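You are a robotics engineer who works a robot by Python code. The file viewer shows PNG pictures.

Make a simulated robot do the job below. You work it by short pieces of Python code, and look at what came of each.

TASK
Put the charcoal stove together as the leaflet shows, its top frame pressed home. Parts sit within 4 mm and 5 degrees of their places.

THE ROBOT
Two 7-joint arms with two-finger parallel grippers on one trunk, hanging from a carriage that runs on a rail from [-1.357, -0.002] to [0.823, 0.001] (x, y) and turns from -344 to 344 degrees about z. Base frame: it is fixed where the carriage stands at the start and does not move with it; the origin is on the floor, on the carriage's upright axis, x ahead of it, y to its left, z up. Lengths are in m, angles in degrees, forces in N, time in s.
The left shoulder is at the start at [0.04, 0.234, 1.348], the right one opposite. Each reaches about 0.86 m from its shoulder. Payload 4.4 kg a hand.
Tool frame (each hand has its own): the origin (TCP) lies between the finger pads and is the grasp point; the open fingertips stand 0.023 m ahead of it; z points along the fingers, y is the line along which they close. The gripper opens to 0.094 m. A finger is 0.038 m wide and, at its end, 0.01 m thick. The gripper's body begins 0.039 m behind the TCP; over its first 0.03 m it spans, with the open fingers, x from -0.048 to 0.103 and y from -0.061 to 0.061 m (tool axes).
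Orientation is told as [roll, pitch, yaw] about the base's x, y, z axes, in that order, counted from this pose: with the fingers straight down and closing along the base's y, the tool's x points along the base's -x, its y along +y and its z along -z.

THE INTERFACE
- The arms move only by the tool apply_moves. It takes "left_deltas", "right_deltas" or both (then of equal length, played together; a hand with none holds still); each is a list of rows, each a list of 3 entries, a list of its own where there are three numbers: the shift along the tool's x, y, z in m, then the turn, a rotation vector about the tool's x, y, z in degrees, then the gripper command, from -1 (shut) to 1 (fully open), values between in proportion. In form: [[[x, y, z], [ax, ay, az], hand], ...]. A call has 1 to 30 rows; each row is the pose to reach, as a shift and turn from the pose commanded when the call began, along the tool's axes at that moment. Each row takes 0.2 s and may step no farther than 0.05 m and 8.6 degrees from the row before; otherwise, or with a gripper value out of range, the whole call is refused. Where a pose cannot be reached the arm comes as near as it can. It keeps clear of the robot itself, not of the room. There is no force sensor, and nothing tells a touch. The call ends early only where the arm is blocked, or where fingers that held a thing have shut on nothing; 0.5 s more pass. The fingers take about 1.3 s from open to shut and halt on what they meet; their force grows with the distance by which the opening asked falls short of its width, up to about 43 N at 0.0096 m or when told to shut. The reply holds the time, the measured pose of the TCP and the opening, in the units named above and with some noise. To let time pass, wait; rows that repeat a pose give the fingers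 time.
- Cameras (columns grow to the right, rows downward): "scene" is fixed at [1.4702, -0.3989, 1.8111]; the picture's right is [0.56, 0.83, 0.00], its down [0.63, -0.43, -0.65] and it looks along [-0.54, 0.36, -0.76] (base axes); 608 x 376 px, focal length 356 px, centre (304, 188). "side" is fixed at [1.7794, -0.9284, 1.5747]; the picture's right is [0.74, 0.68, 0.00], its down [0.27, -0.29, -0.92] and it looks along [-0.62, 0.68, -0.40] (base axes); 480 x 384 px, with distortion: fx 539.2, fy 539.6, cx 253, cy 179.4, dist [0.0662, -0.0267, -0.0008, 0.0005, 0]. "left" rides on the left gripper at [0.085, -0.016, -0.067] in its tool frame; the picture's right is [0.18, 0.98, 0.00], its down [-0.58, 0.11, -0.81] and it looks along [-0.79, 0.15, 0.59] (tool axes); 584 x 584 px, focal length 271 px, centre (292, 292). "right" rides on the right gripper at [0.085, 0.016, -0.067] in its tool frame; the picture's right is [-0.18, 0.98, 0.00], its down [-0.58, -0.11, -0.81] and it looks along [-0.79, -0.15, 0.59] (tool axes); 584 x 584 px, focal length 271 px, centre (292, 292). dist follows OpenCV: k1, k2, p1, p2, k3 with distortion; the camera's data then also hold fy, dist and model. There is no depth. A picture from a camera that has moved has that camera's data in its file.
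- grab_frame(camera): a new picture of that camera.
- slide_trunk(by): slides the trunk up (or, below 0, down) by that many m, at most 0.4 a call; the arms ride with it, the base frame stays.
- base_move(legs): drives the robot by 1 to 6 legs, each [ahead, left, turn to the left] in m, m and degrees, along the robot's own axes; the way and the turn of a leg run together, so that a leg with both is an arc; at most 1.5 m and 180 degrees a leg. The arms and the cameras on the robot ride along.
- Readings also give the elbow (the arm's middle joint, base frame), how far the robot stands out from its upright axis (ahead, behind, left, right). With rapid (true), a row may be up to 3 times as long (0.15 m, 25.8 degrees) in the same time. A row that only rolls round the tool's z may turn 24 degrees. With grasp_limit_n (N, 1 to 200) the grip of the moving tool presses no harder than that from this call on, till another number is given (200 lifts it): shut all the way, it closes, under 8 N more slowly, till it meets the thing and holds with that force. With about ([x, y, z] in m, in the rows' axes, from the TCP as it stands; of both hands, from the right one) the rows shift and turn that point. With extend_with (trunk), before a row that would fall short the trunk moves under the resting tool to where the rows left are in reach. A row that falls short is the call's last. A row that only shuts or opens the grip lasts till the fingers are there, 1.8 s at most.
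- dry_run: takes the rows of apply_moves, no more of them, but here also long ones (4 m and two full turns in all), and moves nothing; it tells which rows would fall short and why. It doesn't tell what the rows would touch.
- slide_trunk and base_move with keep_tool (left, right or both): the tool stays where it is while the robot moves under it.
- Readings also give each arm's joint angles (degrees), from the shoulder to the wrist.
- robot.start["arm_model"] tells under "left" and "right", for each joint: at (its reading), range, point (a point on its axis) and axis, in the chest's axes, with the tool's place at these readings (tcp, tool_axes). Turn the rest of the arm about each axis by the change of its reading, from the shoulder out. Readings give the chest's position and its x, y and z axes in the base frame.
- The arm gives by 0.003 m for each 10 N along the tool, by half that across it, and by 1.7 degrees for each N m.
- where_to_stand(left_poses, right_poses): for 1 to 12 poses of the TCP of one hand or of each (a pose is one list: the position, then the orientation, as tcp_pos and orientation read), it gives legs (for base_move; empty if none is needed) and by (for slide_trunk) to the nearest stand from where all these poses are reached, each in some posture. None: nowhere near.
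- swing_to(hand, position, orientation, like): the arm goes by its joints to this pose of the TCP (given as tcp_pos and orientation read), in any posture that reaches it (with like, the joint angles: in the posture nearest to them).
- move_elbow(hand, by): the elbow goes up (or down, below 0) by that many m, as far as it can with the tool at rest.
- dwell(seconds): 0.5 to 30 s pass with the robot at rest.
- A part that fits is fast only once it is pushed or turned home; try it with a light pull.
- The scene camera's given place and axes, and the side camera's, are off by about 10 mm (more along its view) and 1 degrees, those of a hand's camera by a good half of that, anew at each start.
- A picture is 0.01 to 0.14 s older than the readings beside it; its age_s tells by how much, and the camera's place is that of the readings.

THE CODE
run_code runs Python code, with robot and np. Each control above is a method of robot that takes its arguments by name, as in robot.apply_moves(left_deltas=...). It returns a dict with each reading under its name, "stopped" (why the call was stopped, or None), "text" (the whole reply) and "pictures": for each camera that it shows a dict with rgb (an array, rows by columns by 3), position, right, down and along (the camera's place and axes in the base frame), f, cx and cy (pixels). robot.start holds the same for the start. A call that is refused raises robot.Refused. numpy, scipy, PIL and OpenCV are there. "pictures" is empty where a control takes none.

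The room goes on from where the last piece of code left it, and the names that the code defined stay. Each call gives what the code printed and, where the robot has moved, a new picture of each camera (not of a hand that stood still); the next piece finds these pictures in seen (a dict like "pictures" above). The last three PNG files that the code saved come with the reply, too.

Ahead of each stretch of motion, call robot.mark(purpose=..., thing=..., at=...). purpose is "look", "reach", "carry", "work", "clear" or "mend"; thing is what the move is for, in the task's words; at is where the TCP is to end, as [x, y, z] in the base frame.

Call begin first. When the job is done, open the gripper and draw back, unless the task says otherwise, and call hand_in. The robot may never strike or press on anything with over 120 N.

Request:
begin()

```text
The code runs in /workdir/runs/start0.
time: 0.0
left_tcp_pos: [0.5788, 0.2789, 1.2535]
left_orientation: [0.1, 0.0, 0.0]
left_finger_gap: 0.0939
left_joint angles: [74.4, 40.1, -53.8, 88.9, 76.3, -115.2, 41.9]
left_elbow: [0.337, 0.4554, 1.2833]
right_tcp_pos: [0.4622, -0.2335, 1.263]
right_orientation: [0.0, 0.0, 0.0]
right_finger_gap: 0.0941
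right_joint angles: [73.7, 46.5, -55.3, 115.4, 89.2, -115.2, 65.3]
right_elbow: [0.3116, -0.4867, 1.2867]
trunk travel left (down, up): [-0.485, 0.285]
robot x, y, heading: [-0.0006, 0.0007, -0.1]
stands out: [0.634, 0.094, 0.54, 0.568]
chest position: [0.0007, -0.0002, 1.3476]
chest axes: [[1.0, 0.0, 0.0], [0.0, 1.0, 0.0], [0.0, 0.0, 1.0]]
at 0 s; pictures: scene, right, left, side
```

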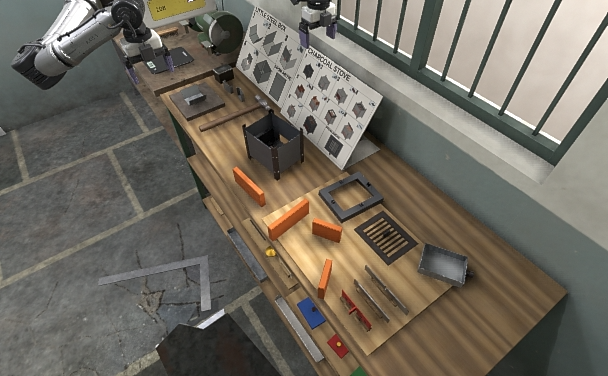

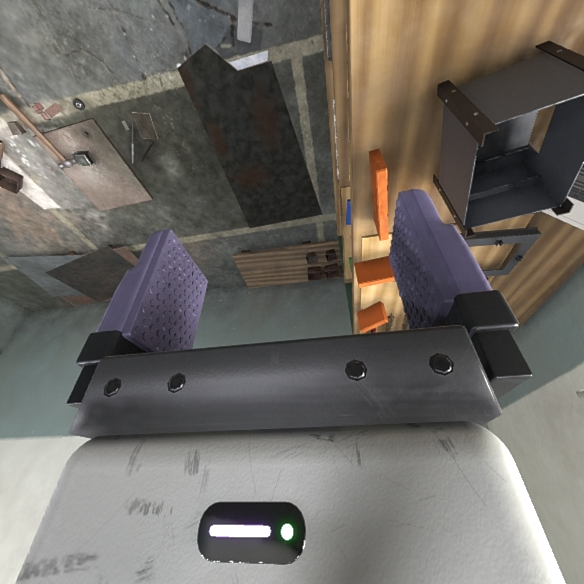

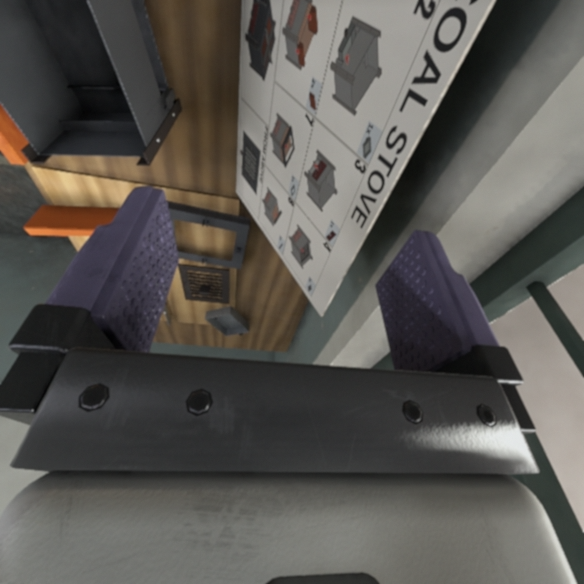

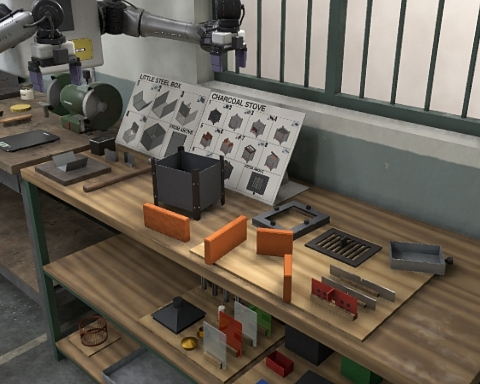

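```python
import numpy as np, cv2, os, json
from PIL import Image
print(robot.start.keys())
print(robot.start['arm_model'])
for k,p in robot.start['pictures'].items():
    print(k,{a:(b if a!='rgb' else b.shape) for a,b in p.items()})
def avg(cam,n=8):
    ims=[]
    for i in range(n):
        r=robot.grab_frame(camera=cam)
        p=r['pictures'][cam]
        ims.append(p['rgb'].astype(np.float32))
    q=dict(p); q['rgb']=np.clip(np.mean(ims,0),0,255).astype(np.uint8); q['f32']=np.mean(ims,0)
    q['reading']={k:v for k,v in r.items() if k not in('pictures','text')}
    return q
def crop(p,box,s,name,interp=cv2.INTER_CUBIC):
    im=p['rgb'] if isinstance(p,dict) else p
    x0,y0,x1,y1=box
    c=cv2.resize(im[y0:y1,x0:x1],None,fx=s,fy=s,interpolation=interp)
    Image.fromarray(c).save(name)
    return c
S0=avg('scene');D0=avg('side');L0=avg('left');R0=avg('right')
print(S0['reading'])
crop(S0,(220,0,400,180),6,'a.png')
crop(D0,(110,60,320,220),6,'b.png')
crop(S0,(220,150,490,360),5,'c.png')
```

```text
dict_keys(['stopped', 'text', 'time', 'left_tcp_pos', 'left_orientation', 'left_finger_gap', 'left_joint angles', 'left_elbow', 'right_tcp_pos', 'right_orientation', 'right_finger_gap', 'right_joint angles', 'right_elbow', 'trunk travel left (down, up)', 'robot x, y, heading', 'stands out', 'chest position', 'chest axes', 'pictures', 'arm_model'])
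{'left': {'at': [74.37, 40.06, -53.77, 88.89, 76.29, -115.17, 41.94], 'range': [[-66.0, 170.0], [-23.0, 147.0], [-147.0, 147.0], [2.0, 144.0], [-164.0, 164.0], [-115.0, 115.0], [-172.0, 172.0]], 'point': [[0.04, 0.1614, 0.0], [0.04, 0.2343, 0.0], [0.1228, 0.3067, -0.0231], [0.3367, 0.456, -0.0638], [0.4294, 0.4135, -0.0262], [0.5785, 0.2797, 0.0679], [0.5785, 0.2797, 0.0129]], 'axis': [[0.0, -1.0, 0.0], [0.2694, 0.0, 0.963], [-0.7371, -0.6435, 0.2062], [0.149, -0.4524, -0.8793], [-0.6733, 0.6048, -0.4253], [-0.6683, -0.7439, 0.0], [0.0, 0.0, 1.0]], 'slides': [False, False, False, False, False, False, False], 'tcp': [0.5785, 0.2797, -0.0941], 'tool_axes': [[-1.0, -0.0001, 0.0], [-0.0001, 1.0, 0.0], [0.0, 0.0, -1.0]]}, 'right': {'at': [73.7, 46.5, -55.29, 115.35, 89.23, -115.17, 65.27], 'range': [[-66.0, 170.0], [-23.0, 147.0], [-147.0, 147.0], [2.0, 144.0], [-164.0, 164.0], [-115.0, 115.0], [-172.0, 172.0]], 'point': [[0.04, -0.1614, 0.0], [0.04, -0.2344, 0.0], [0.1142, -0.3158, -0.0217], [0.3103, -0.4883, -0.0605], [0.3782, -0.4156, -0.0165], [0.4621, -0.2337, 0.0776], [0.4621, -0.2337, 0.0226]], 'axis': [[0.0, -1.0, 0.0], [-0.2807, 0.0, -0.9598], [0.6607, -0.7254, -0.1932], [-0.1658, -0.392, 0.9049], [0.3787, 0.8219, 0.4254], [0.9082, -0.4185, 0.0], [0.0001, 0.0002, -1.0]], 'slides': [False, False, False, False, False, False, False], 'tcp': [0.4621, -0.2337, -0.0844], 'tool_axes': [[-1.0, 0.0002, -0.0001], [0.0002, 1.0, 0.0002], [0.0001, 0.0002, -1.0]]}}
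scene {'position': array([ 1.4702, -0.3989,  1.8111]), 'right': array([0.5633, 0.8263, 0.    ]), 'down': array([ 0.6295, -0.4291, -0.6477]), 'along': array([-0.5352,  0.3648, -0.7619]), 'f': 356.3, 'cx': 304.0, 'cy': 188.0, 'age_s': 0.097, 'rgb': (376, 608, 3)}
right {'position': array([ 0.3758, -0.2181,  1.3317]), 'right': array([ 1.841e-01,  9.829e-01, -3.000e-04]), 'down': array([ 0.581 , -0.1086,  0.8066]), 'along': array([ 0.7928, -0.1487, -0.591 ]), 'f': 271.3, 'cx': 292.0, 'cy': 292.0, 'age_s': 0.025, 'rgb': (584, 584, 3)}
left {'position': array([0.4937, 0.2644, 1.3202]), 'right': array([-1.838e-01,  9.830e-01,  2.000e-04]), 'down': array([0.582 , 0.1086, 0.8059]), 'along': array([ 0.7921,  0.1482, -0.5921]), 'f': 271.3, 'cx': 292.0, 'cy': 292.0, 'age_s': 0.03, 'rgb': (584, 584, 3)}
side {'position': array([ 1.7794, -0.9284,  1.5747]), 'right': array([0.7358, 0.6772, 0.    ]), 'down': array([ 0.2677, -0.2908, -0.9186]), 'along': array([-0.6221,  0.6759, -0.3953]), 'f': 539.2, 'cx': 253.0, 'cy': 179.4, 'fy': 539.6, 'dist': array([ 0.0662, -0.0267, -0.0008,  0.0005,  0.    ]), 'model': 'radial', 'age_s': 0.057, 'rgb': (384, 480, 3)}
{'stopped': None, 'taken': ''}
at 0 s; pictures: a.png, b.png, c.png
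```

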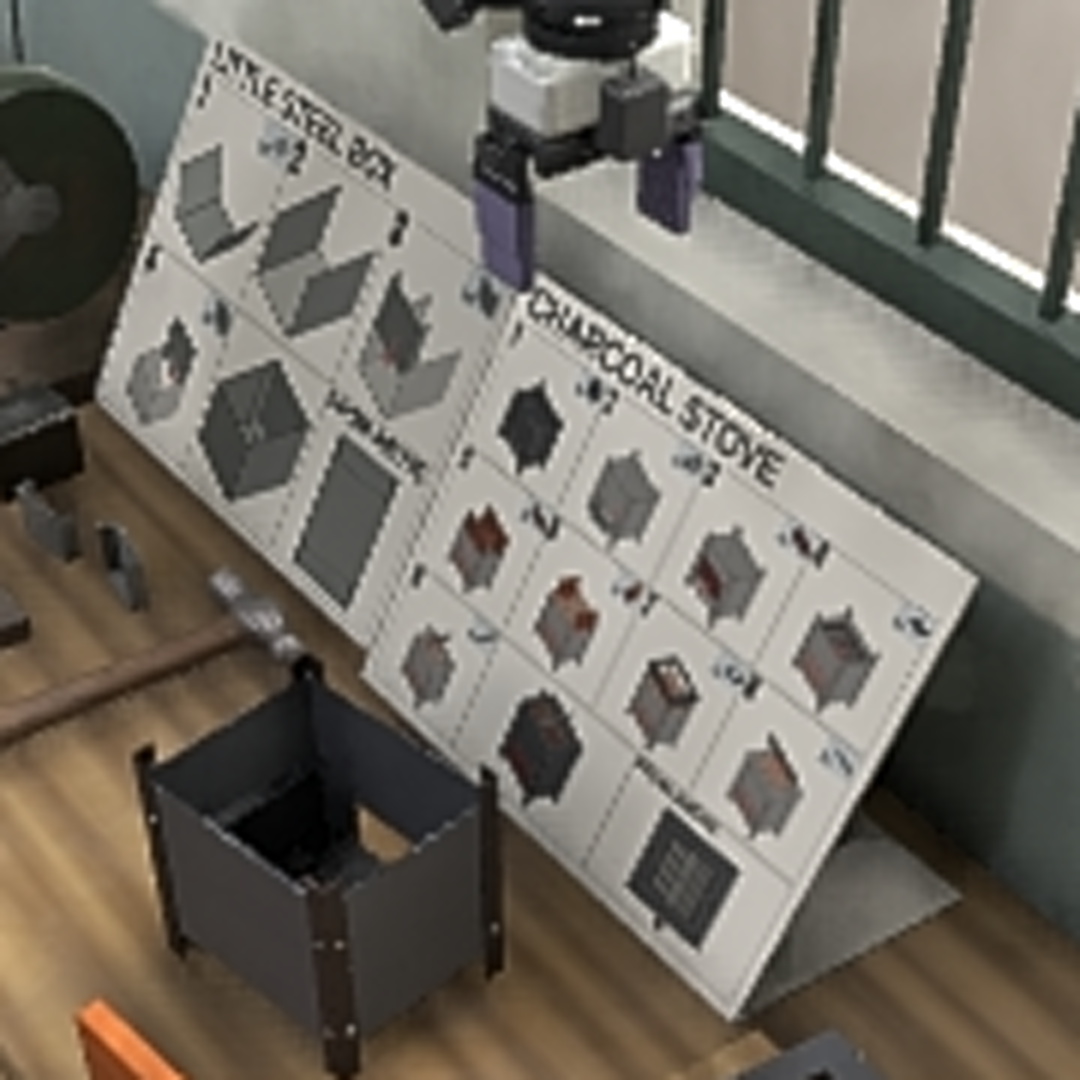

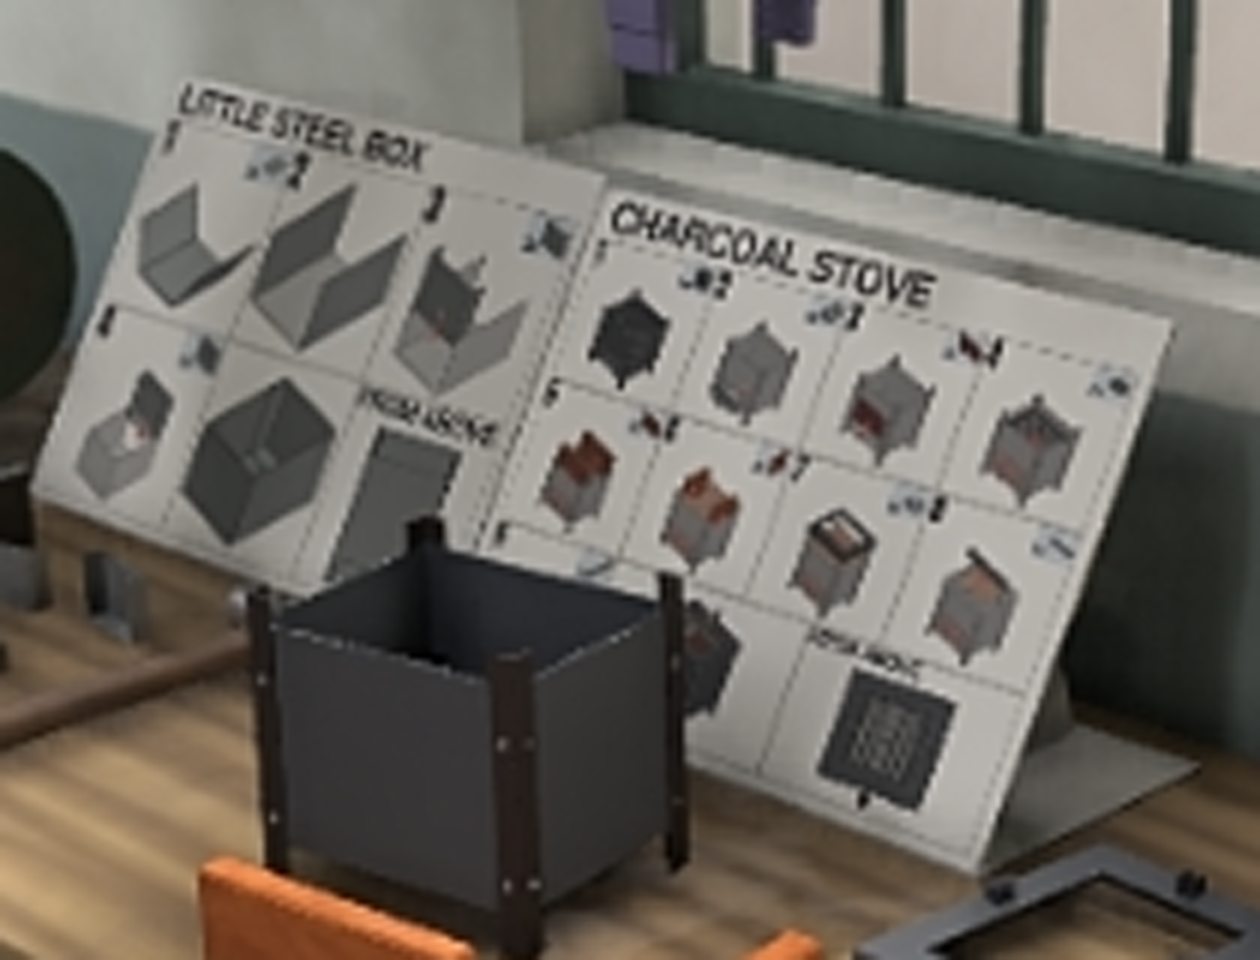

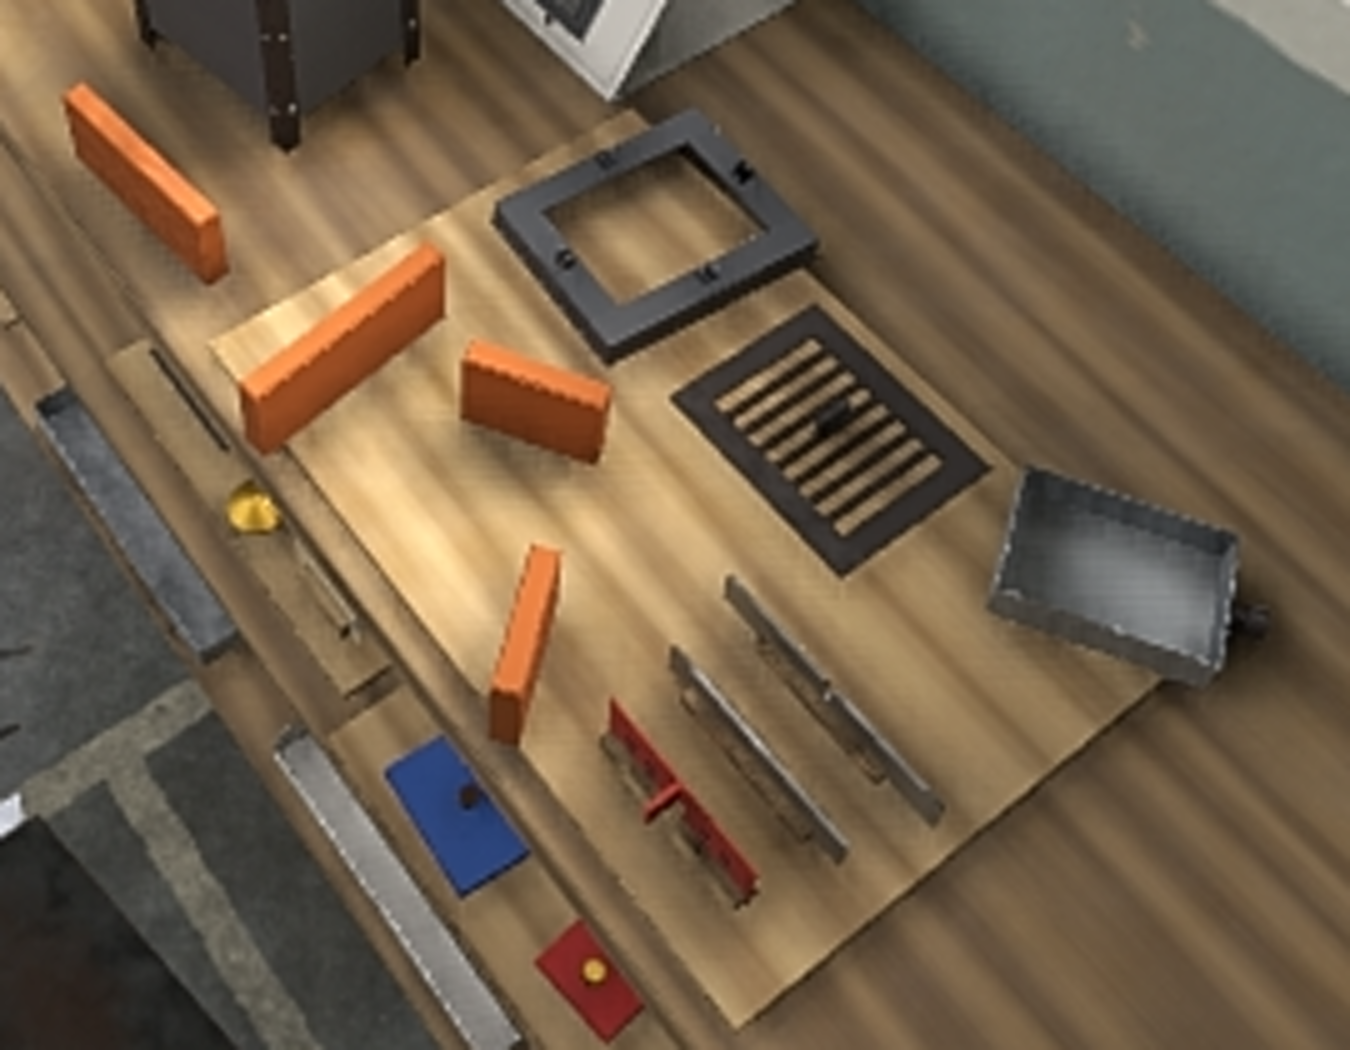

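```python
crop(D0,(230,180,470,340),6,'a.png')
crop(L0,(0,0,500,350),3,'b.png')
crop(R0,(340,20,584,350),4,'c.png')
print(robot.start['text'])
```

```text
time: 0.0
left_tcp_pos: [0.5788, 0.2789, 1.2535]
left_orientation: [0.1, 0.0, 0.0]
left_finger_gap: 0.0939
left_joint angles: [74.4, 40.1, -53.8, 88.9, 76.3, -115.2, 41.9]
left_elbow: [0.337, 0.4554, 1.2833]
right_tcp_pos: [0.4622, -0.2335, 1.263]
right_orientation: [0.0, 0.0, 0.0]
right_finger_gap: 0.0941
right_joint angles: [73.7, 46.5, -55.3, 115.4, 89.2, -115.2, 65.3]
right_elbow: [0.3116, -0.4867, 1.2867]
trunk travel left (down, up): [-0.485, 0.285]
robot x, y, heading: [-0.0006, 0.0007, -0.1]
stands out: [0.634, 0.094, 0.54, 0.568]
chest position: [0.0007, -0.0002, 1.3476]
chest axes: [[1.0, 0.0, 0.0], [0.0, 1.0, 0.0], [0.0, 0.0, 1.0]]
at 0 s; pictures: a.png, b.png, c.png
```

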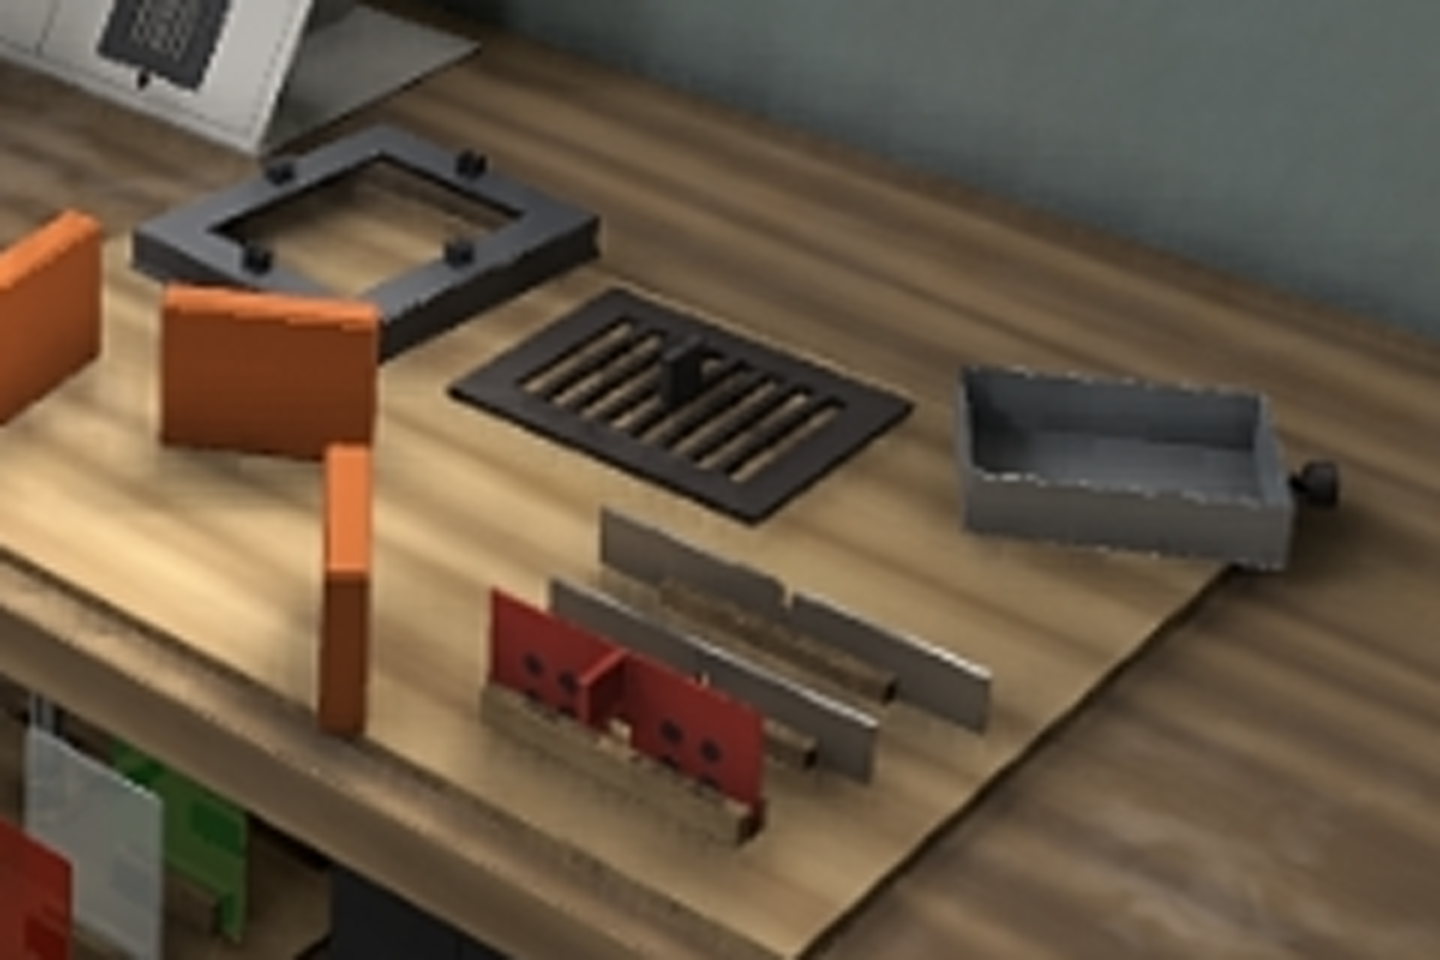

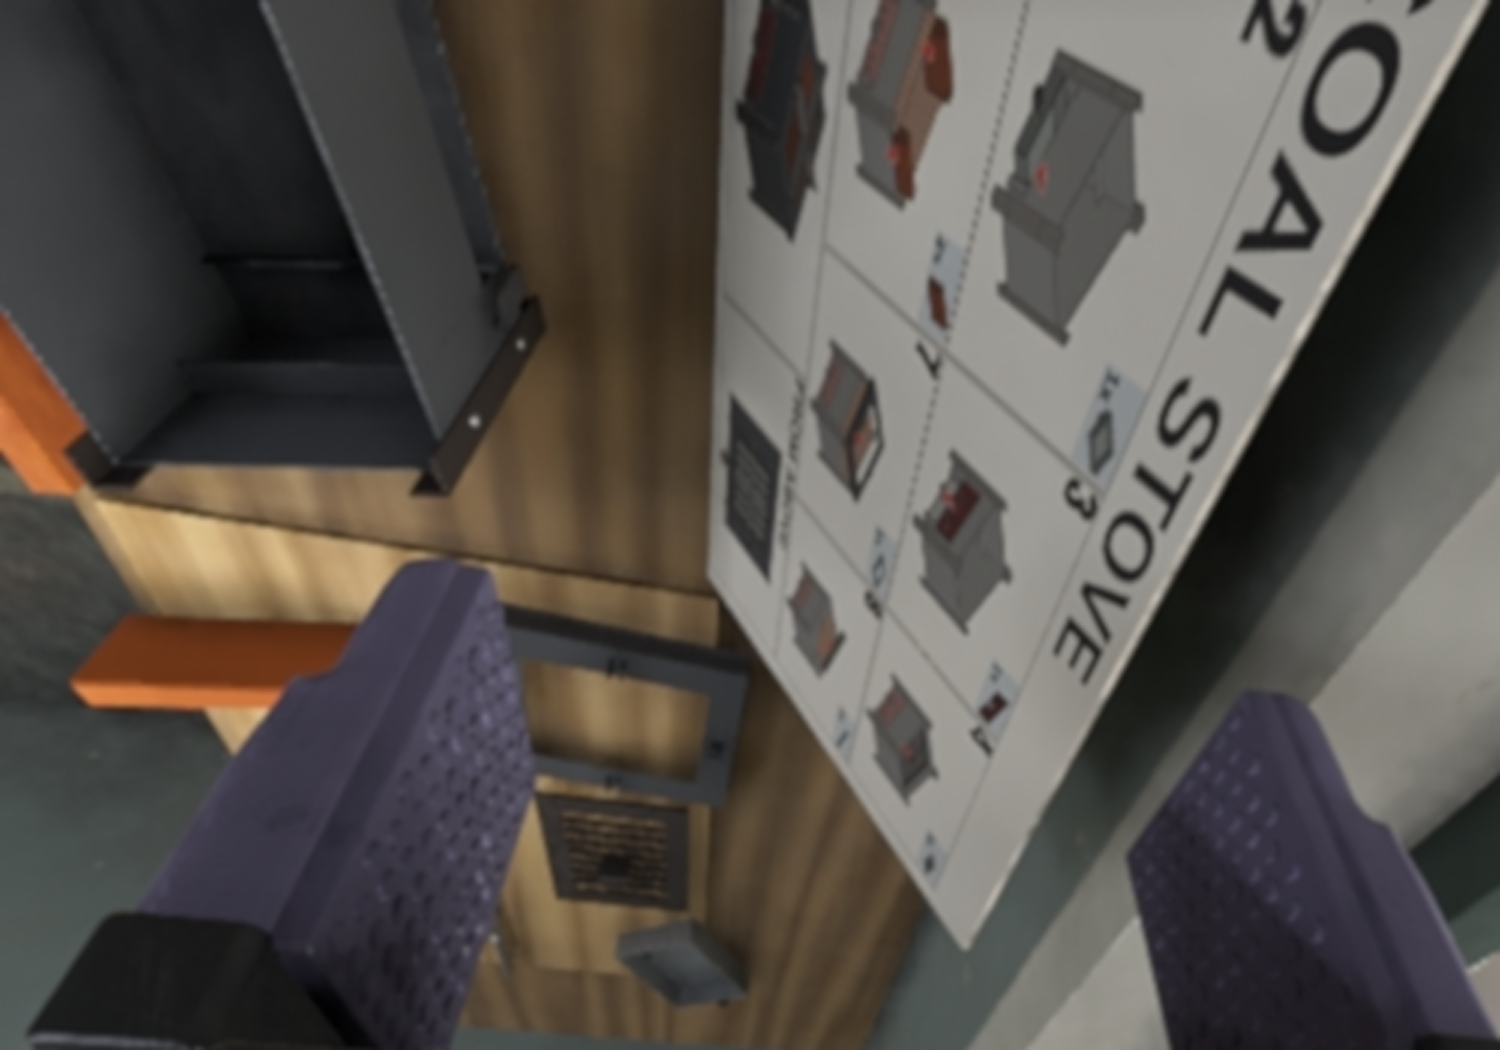

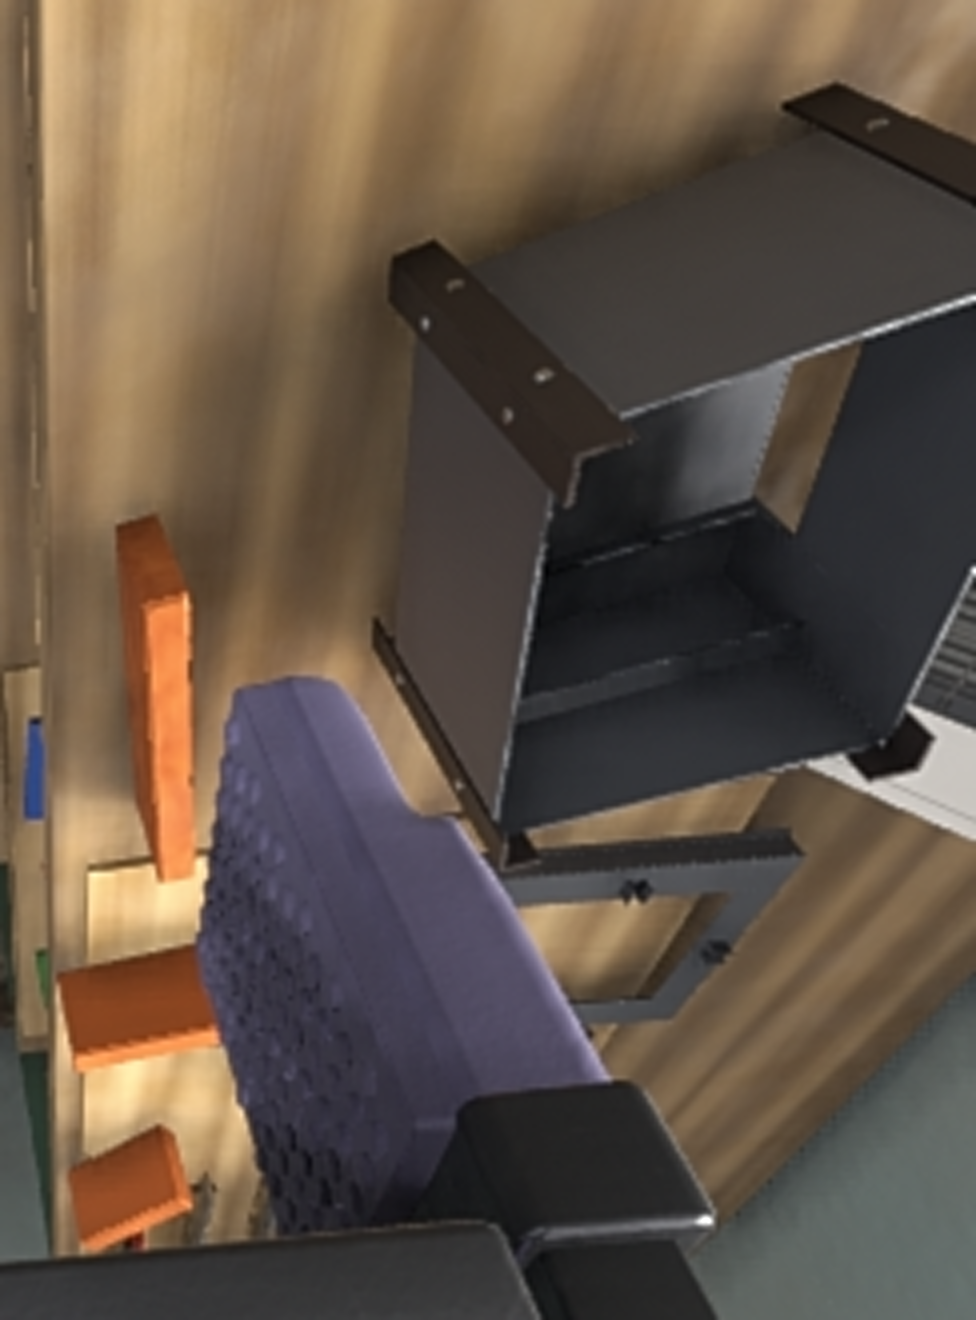

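```python
from scipy.spatial.transform import Rotation as Rot
from scipy.optimize import least_squares
np.set_printoptions(precision=4,suppress=True,linewidth=160)
def camR(p): return np.array([p['right'],p['down'],p['along']]).T
def Kd(p):
    K=np.array([[p['f'],0,p['cx']],[0,p.get('fy',p['f']),p['cy']],[0,0,1.]])
    return K,np.array(p.get('dist',np.zeros(5)),float)
def ray(p,uv):
    K,d=Kd(p)
    n=cv2.undistortPoints(np.array([[uv]],float),K,d)[0,0]
    v=camR(p)@np.array([n[0],n[1],1.]); return np.array(p['position'],float),v/np.linalg.norm(v)
def proj(p,X):
    X=np.atleast_2d(np.array(X,float)); K,d=Kd(p)
    c=(X-p['position'])@camR(p)
    x=c[:,0]/c[:,2];y=c[:,1]/c[:,2]; r2=x*x+y*y
    k=1+d[0]*r2+d[1]*r2**2+d[4]*r2**3
    xd=x*k+2*d[2]*x*y+d[3]*(r2+2*x*x); yd=y*k+d[2]*(r2+2*y*y)+2*d[3]*x*y
    return np.c_[K[0,0]*xd+K[0,2],K[1,1]*yd+K[1,2]]
def tri(*obs):
    A=np.zeros((3,3));b=np.zeros(3)
    for p,uv in obs:
        o,v=ray(p,uv);M=np.eye(3)-np.outer(v,v);A+=M;b+=M@o
    X=np.linalg.solve(A,b)
    return X,[np.round(proj(p,X)[0]-np.array(uv),1) for p,uv in obs]
def onz(p,uv,z):
    o,v=ray(p,uv);return o+v*(z-o[2])/v[2]
sa=lambda x,y:(220+x/6,y/6); sc=lambda x,y:(220+x/5,150+y/5)
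db=lambda x,y:(110+x/6,60+y/6); da=lambda x,y:(230+x/6,180+y/6)
lb=lambda x,y:(x/3,y/3); rc=lambda x,y:(340+x/4,20+y/4)
print('leaf TR',tri((S0,sa(978,578)),(D0,db(1174,322)),(L0,lb(966,950))))
print('leaf BR',tri((S0,sa(735,1020)),(D0,db(980,876)),(L0,lb(708,575))))
print('leaf TL',tri((S0,sa(530,272)),(D0,db(610,190))))
print('post +x-y top',tri((S0,sa(328,895)),(D0,db(515,655)),(L0,lb(98,490)),(R0,rc(505,868))))
print('post +x+y top',tri((S0,sa(497,772)),(D0,db(682,575)),(L0,lb(447,493)),(R0,rc(918,770))))
print('post -x-y top',tri((S0,sa(135,752)),(D0,db(247,590)),(R0,rc(577,456))))
print('post +x+y bot',tri((S0,sa(503,970)),(D0,db(690,865)),(L0,lb(545,325))))
print('post -x-y bot',tri((S0,sa(168,948)),(R0,rc(390,260))))
print('grate',tri((S0,sc(670,398)),(D0,da(447,390))),tri((S0,sc(992,467)),(D0,da(914,405))),tri((S0,sc(843,577)),(D0,da(752,520))),tri((S0,sc(815,303)),(D0,da(615,287))))
print('knob',tri((S0,sc(1255,620)),(D0,da(1320,484))))
print('tray',tri((S0,sc(1028,466)),(D0,da(960,368))),tri((S0,sc(993,590)),(D0,da(966,472))),tri((S0,sc(1238,537)),(D0,da(1267,393))),tri((S0,sc(1222,670)),(D0,da(1290,505))))
print('door',tri((S0,sc(612,698)),(D0,da(493,589))),tri((S0,sc(757,880)),(D0,da(763,711))))
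print('bar1',tri((S0,sc(729,575)),(D0,da(602,508))),tri((S0,sc(944,805)),(D0,da(991,676))))
print('bar2',tri((S0,sc(672,647)),(D0,da(553,579))),tri((S0,sc(847,845)),(D0,da(877,722))))
print('frame',tri((S0,sc(495,207)),(D0,da(134,232))),tri((S0,sc(820,240)),(D0,da(600,216))),tri((S0,sc(697,108)),(D0,da(383,125))))
```

```text
leaf TR (array([0.8095, 0.3655, 1.1142]), [array([0.5, 2.1]), array([ 0.3, -3.6]), array([-1. , -4.5])])
leaf BR (array([0.8132, 0.2165, 0.852 ]), [array([-0.8,  2.6]), array([ 0.6, -3.1]), array([ 1.1, -1.6])])
leaf TL (array([0.3664, 0.3796, 1.0959]), [array([1.1, 0.7]), array([-1.3, -0.6])])
post +x-y top (array([ 0.7148, -0.0036,  1.0074]), [array([-1. ,  0.6]), array([ 1.1, -1.5]), array([ 2. , -0.3]), array([-1.2, -0.6])])
post +x+y top (array([0.69  , 0.1281, 1.0076]), [array([0. , 1.9]), array([ 0.6, -2.5]), array([-1.1, -1.4]), array([ 0.1, -1.7])])
post -x-y top (array([ 0.552 , -0.0332,  1.0066]), [array([-0.4,  1.1]), array([ 1.1, -1.7]), array([-1.3, -2.4])])
post +x+y bot (array([0.6889, 0.1301, 0.8448]), [array([-0.6,  1.8]), array([ 0.6, -2.1]), array([ 0.8, -1.5])])
post -x-y bot (array([ 0.5539, -0.0333,  0.8528]), [array([-0.3,  0.3]), array([ 1.2, -0.1])])
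grate (array([1.0223, 0.1025, 0.8343]), [array([-0.5, -0.2]), array([0.7, 0.1])]) (array([1.1772, 0.2422, 0.8287]), [array([-0.3, -0.1]), array([0.4, 0. ])]) (array([1.181 , 0.1068, 0.8328]), [array([-0.9, -0.3]), array([1.1, 0.1])]) (array([1.019 , 0.2353, 0.8332]), [array([-0., -0.]), array([0., 0.])])
knob (array([1.3426, 0.2884, 0.837 ]), [array([-0.5, -0.1]), array([0.5, 0. ])])
tray (array([1.1967, 0.2442, 0.8544]), [array([-0.5, -0.1]), array([0.5, 0.1])]) (array([1.246 , 0.1607, 0.8594]), [array([-0.5, -0.2]), array([0.5, 0.1])]) (array([1.3047, 0.3114, 0.8562]), [array([-0.,  0.]), array([-0.,  0.])]) (array([1.3538, 0.2324, 0.8572]), [array([-1. , -0.3]), array([1.1, 0. ])])
door (array([ 1.1803, -0.0767,  0.8875]), [array([-0.9, -0.4]), array([1.1, 0.2])]) (array([ 1.2998, -0.0785,  0.8923]), [array([-1.2, -0.5]), array([1.5, 0.2])])
bar1 (array([1.1492, 0.0401, 0.8557]), [array([-0.6, -0.2]), array([0.8, 0.1])]) (array([1.3209, 0.0474, 0.8528]), [array([-0.5, -0.2]), array([0.6, 0.1])])
bar2 (array([ 1.1664, -0.018 ,  0.8574]), [array([-0.6, -0.3]), array([0.8, 0.1])]) (array([ 1.308 , -0.0135,  0.8576]), [array([-0.6, -0.2]), array([0.7, 0.1])])
frame (array([0.8378, 0.094 , 0.8524]), [array([-0.4, -0.2]), array([0.5, 0.2])]) (array([0.9882, 0.2647, 0.8495]), [array([0., 0.]), array([-0.1,  0. ])]) (array([0.8433, 0.2763, 0.8477]), [array([0.1, 0. ]), array([-0.1, -0. ])])
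at 0 s; pictures: none, as the robot has not moved
```

```python
def rectify(p,O,ex,ey,w,h,res,interp=cv2.INTER_CUBIC):
    nx,ny=int(w/res),int(h/res)
    gx,gy=np.meshgrid(np.arange(nx)*res,np.arange(ny)*res)
    X=np.array(O)+gx.reshape(-1,1)*np.array(ex)+gy.reshape(-1,1)*np.array(ey)
    uv=proj(p,X).reshape(ny,nx,2).astype(np.float32)-0.5
    z=((X-p['position'])@camR(p))[:,2].reshape(ny,nx)
    uv[z<0]=-100
    return cv2.remap(p['rgb'],uv[...,0],uv[...,1],interp)
TR=np.array([0.8095,0.3655,1.1142]);BR=np.array([0.8132,0.2165,0.852])
ey=(BR-TR);ey[0]=0;ey/=np.linalg.norm(ey)
O=TR-np.array([0.45,0,0])-0.01*ey
Image.fromarray(rectify(L0,O,[1,0,0],ey,0.47,0.32,0.0003)).save('a.png')
Image.fromarray(rectify(S0,O,[1,0,0],ey,0.47,0.32,0.0003)).save('b.png')
Image.fromarray(rectify(D0,O,[1,0,0],ey,0.47,0.32,0.0003)).save('c.png')
```

```text
at 0 s; pictures: a.png, b.png, c.png
```

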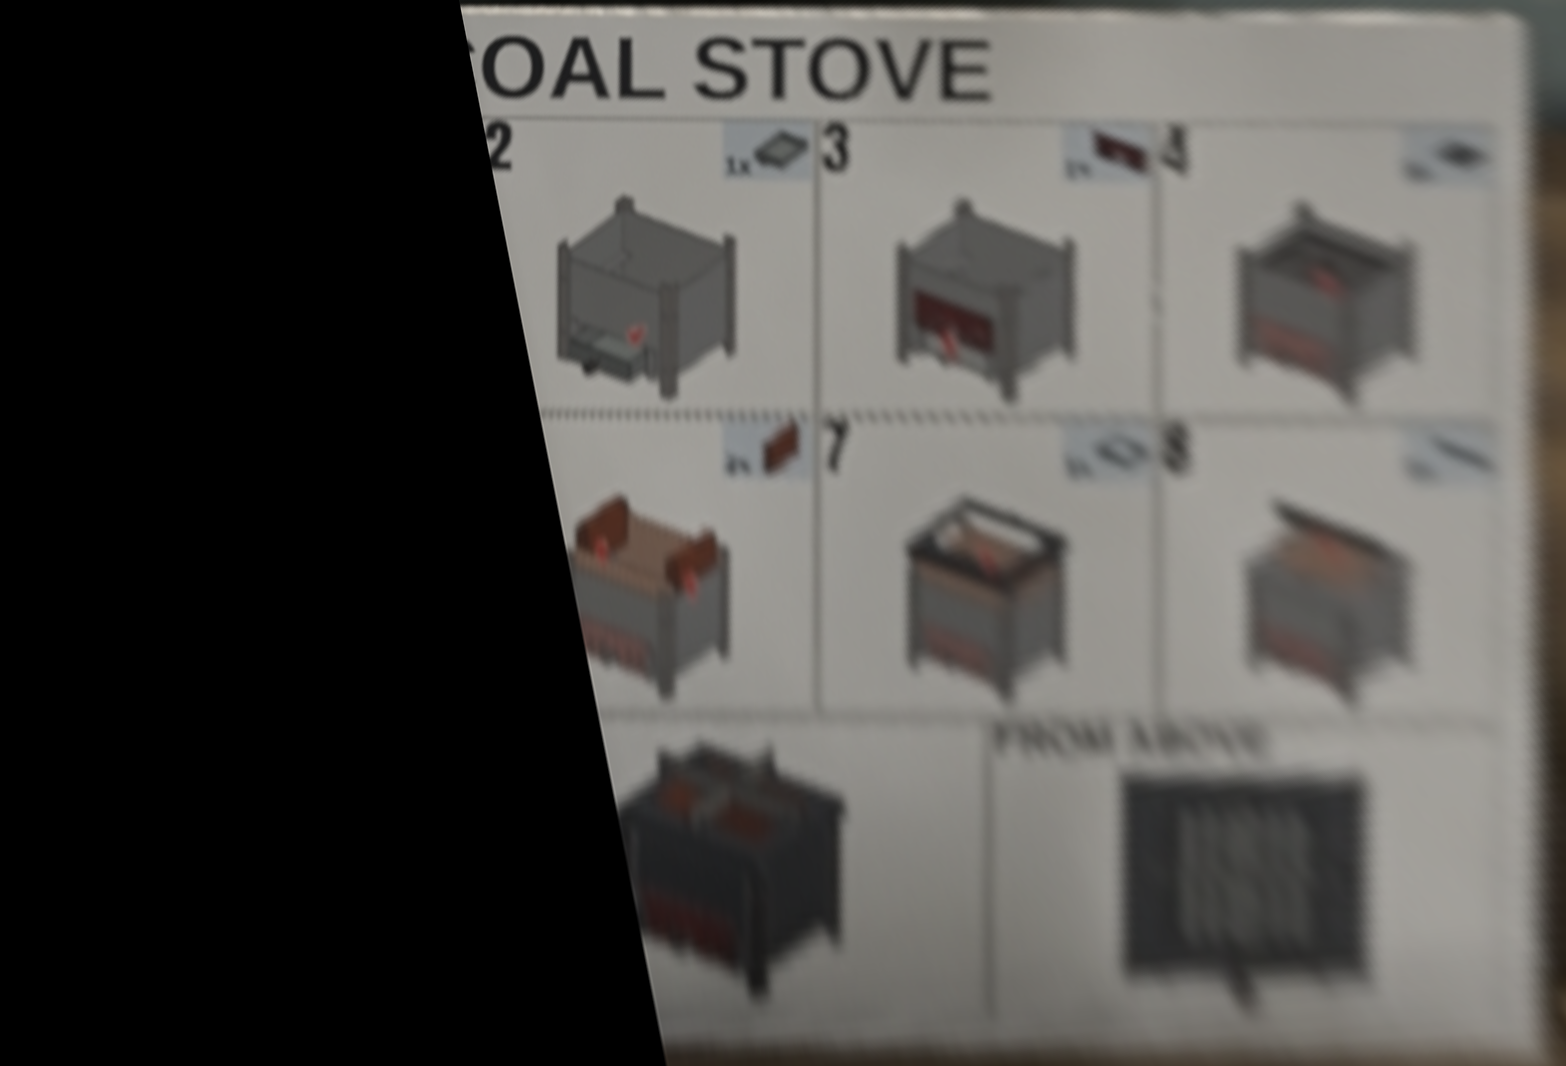

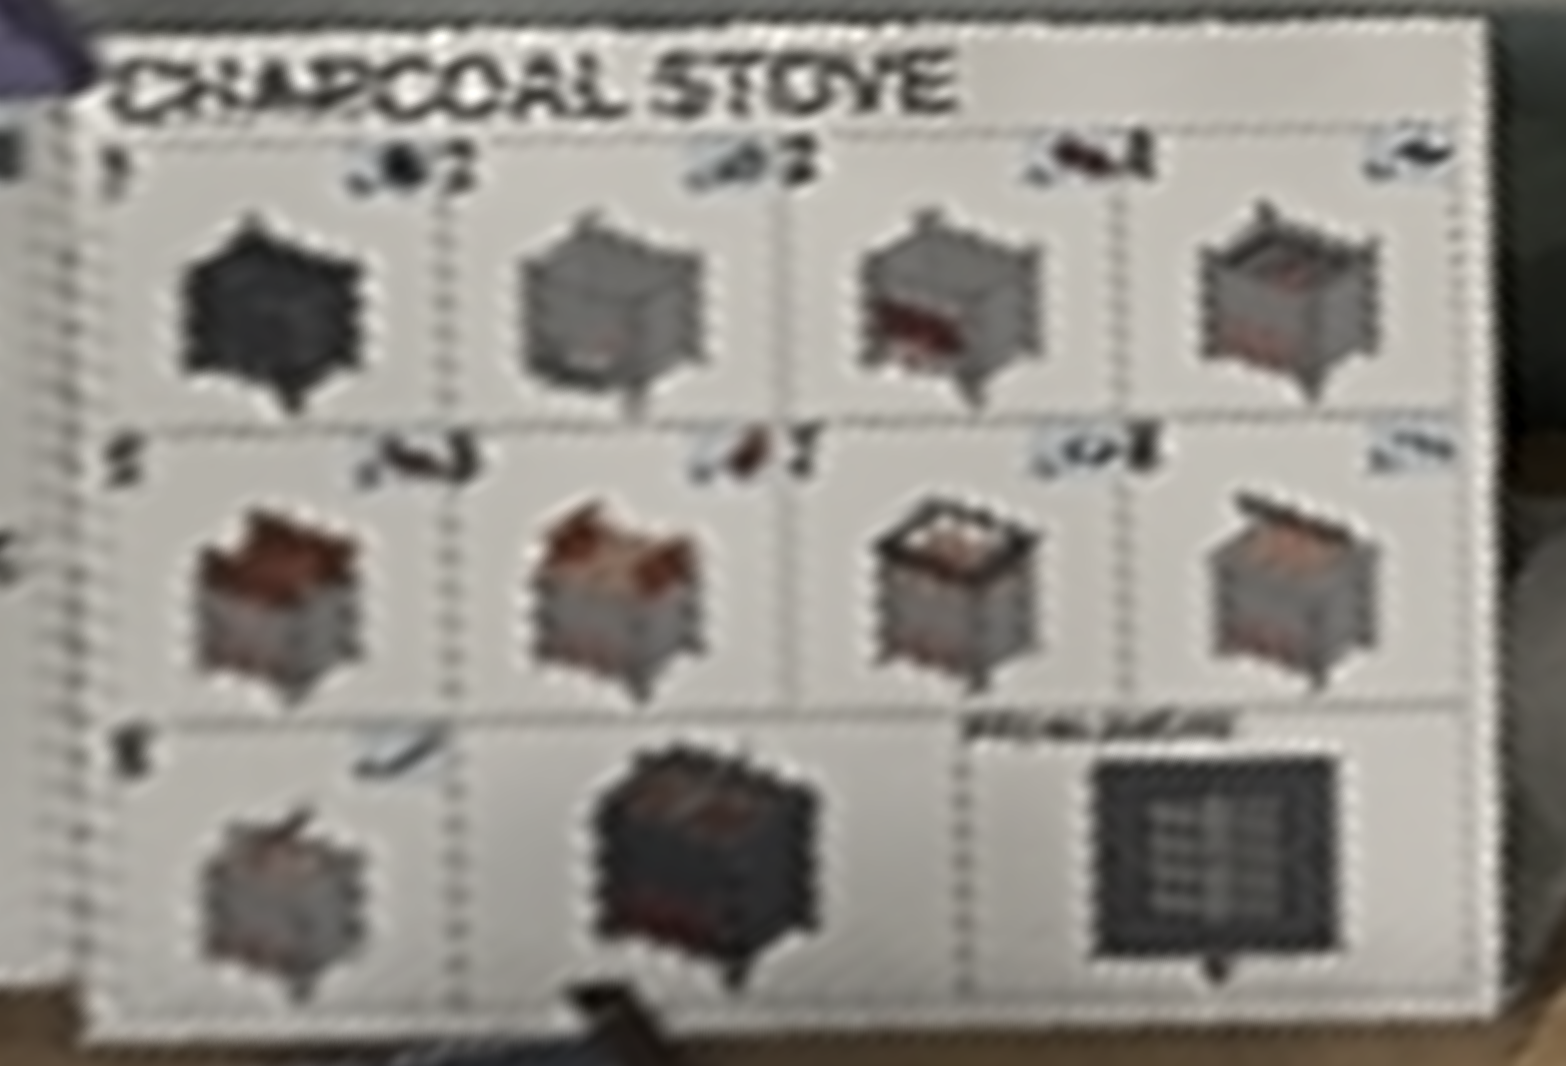

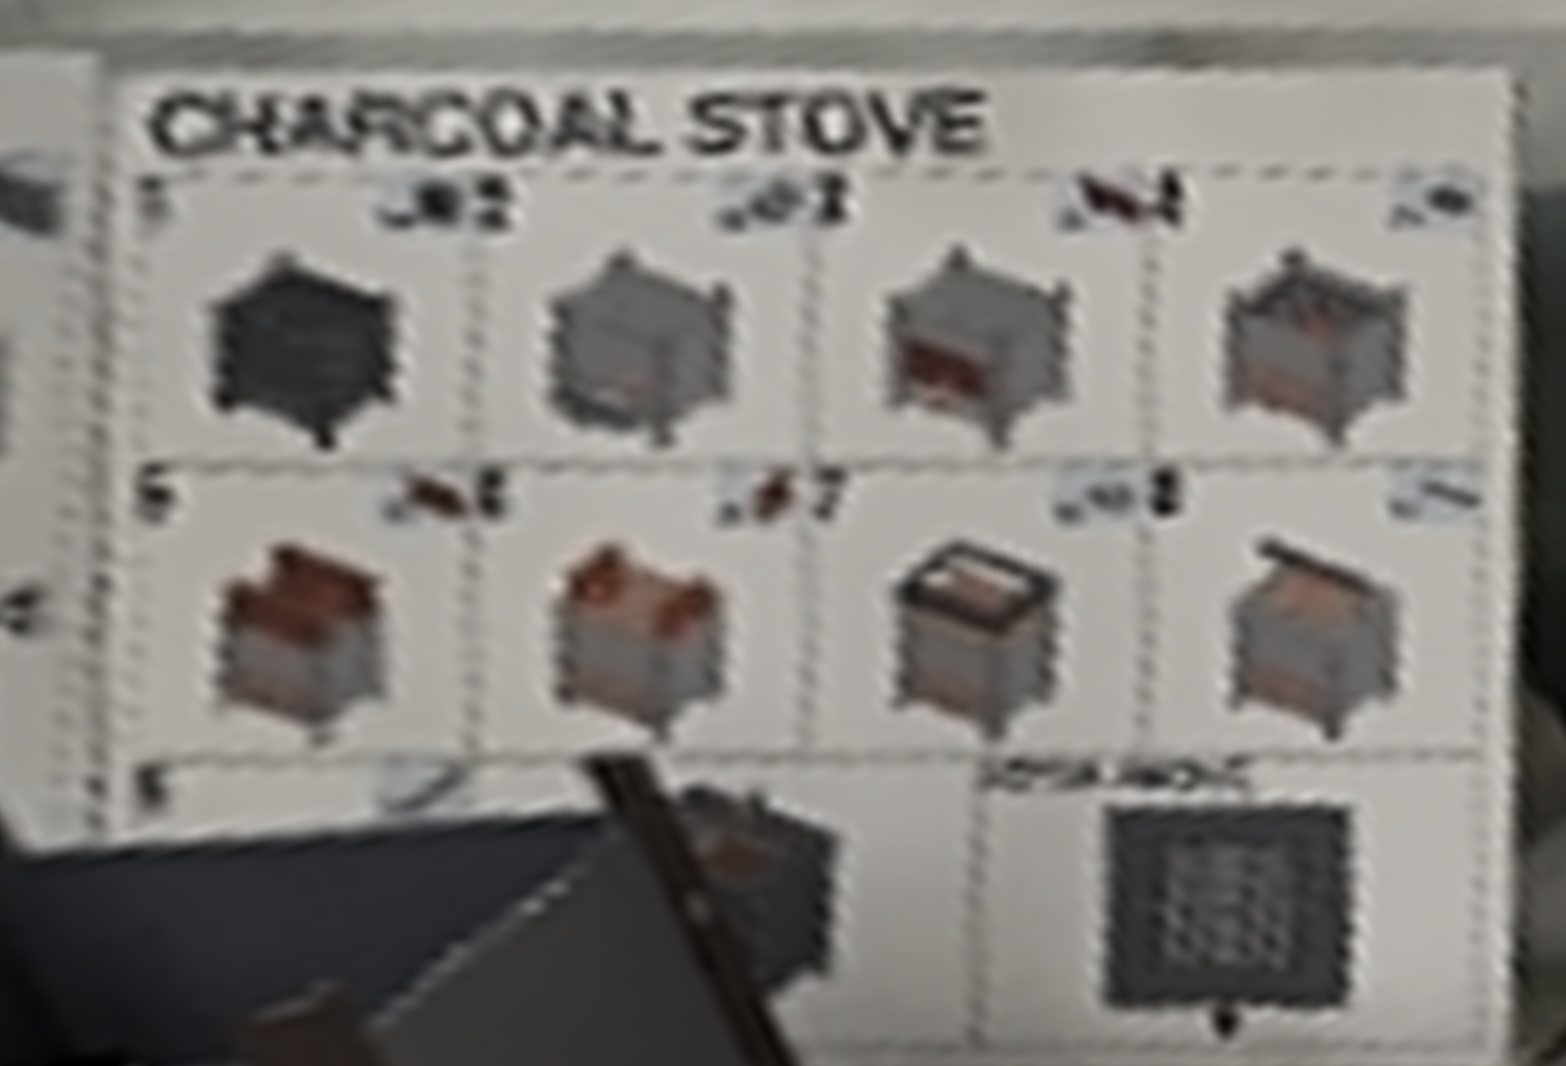

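```python
import time
t=time.time()
P=[];A=[]
for i in range(20):
    p=robot.grab_frame(camera='right')['pictures']['right'];P.append(p['position']);A.append(p['along'])
print(time.time()-t,np.mean(P,0),np.std(P,0),np.mean(A,0),np.std(A,0))
print(robot.grab_frame(camera='right')['text'])
def topmap(p,z,x0,x1,y0,y1,res,grid=0.1):
    im=rectify(p,[x0,y1,z],[1,0,0],[0,-1,0],x1-x0,y1-y0,res).copy()
    for x in np.arange(np.ceil(x0/grid)*grid,x1,grid):
        c=int((x-x0)/res);cv2.line(im,(c,0),(c,im.shape[0]),(0,255,255),1);cv2.putText(im,'%.2f'%x,(c+2,12),0,0.45,(255,255,0),1)
    for y in np.arange(np.ceil(y0/grid)*grid,y1,grid):
        c=int((y1-y)/res);cv2.line(im,(0,c),(im.shape[1],c),(0,255,255),1);cv2.putText(im,'%.2f'%y,(2,c-2),0,0.45,(255,255,0),1)
    return im
Image.fromarray(topmap(S0,0.84,-0.1,1.7,-0.3,0.7,0.0012)).save('a.png')
crop(S0,(0,0,608,376),2.6,'b.png')
crop(D0,(0,0,300,200),5,'c.png')
```

```text
6.69648814201355 [ 0.3758 -0.2181  1.3317] [0. 0. 0.] [ 0.7928 -0.1487 -0.591 ] [0. 0. 0.]
taken
at 0 s; pictures: a.png, b.png, c.png
```

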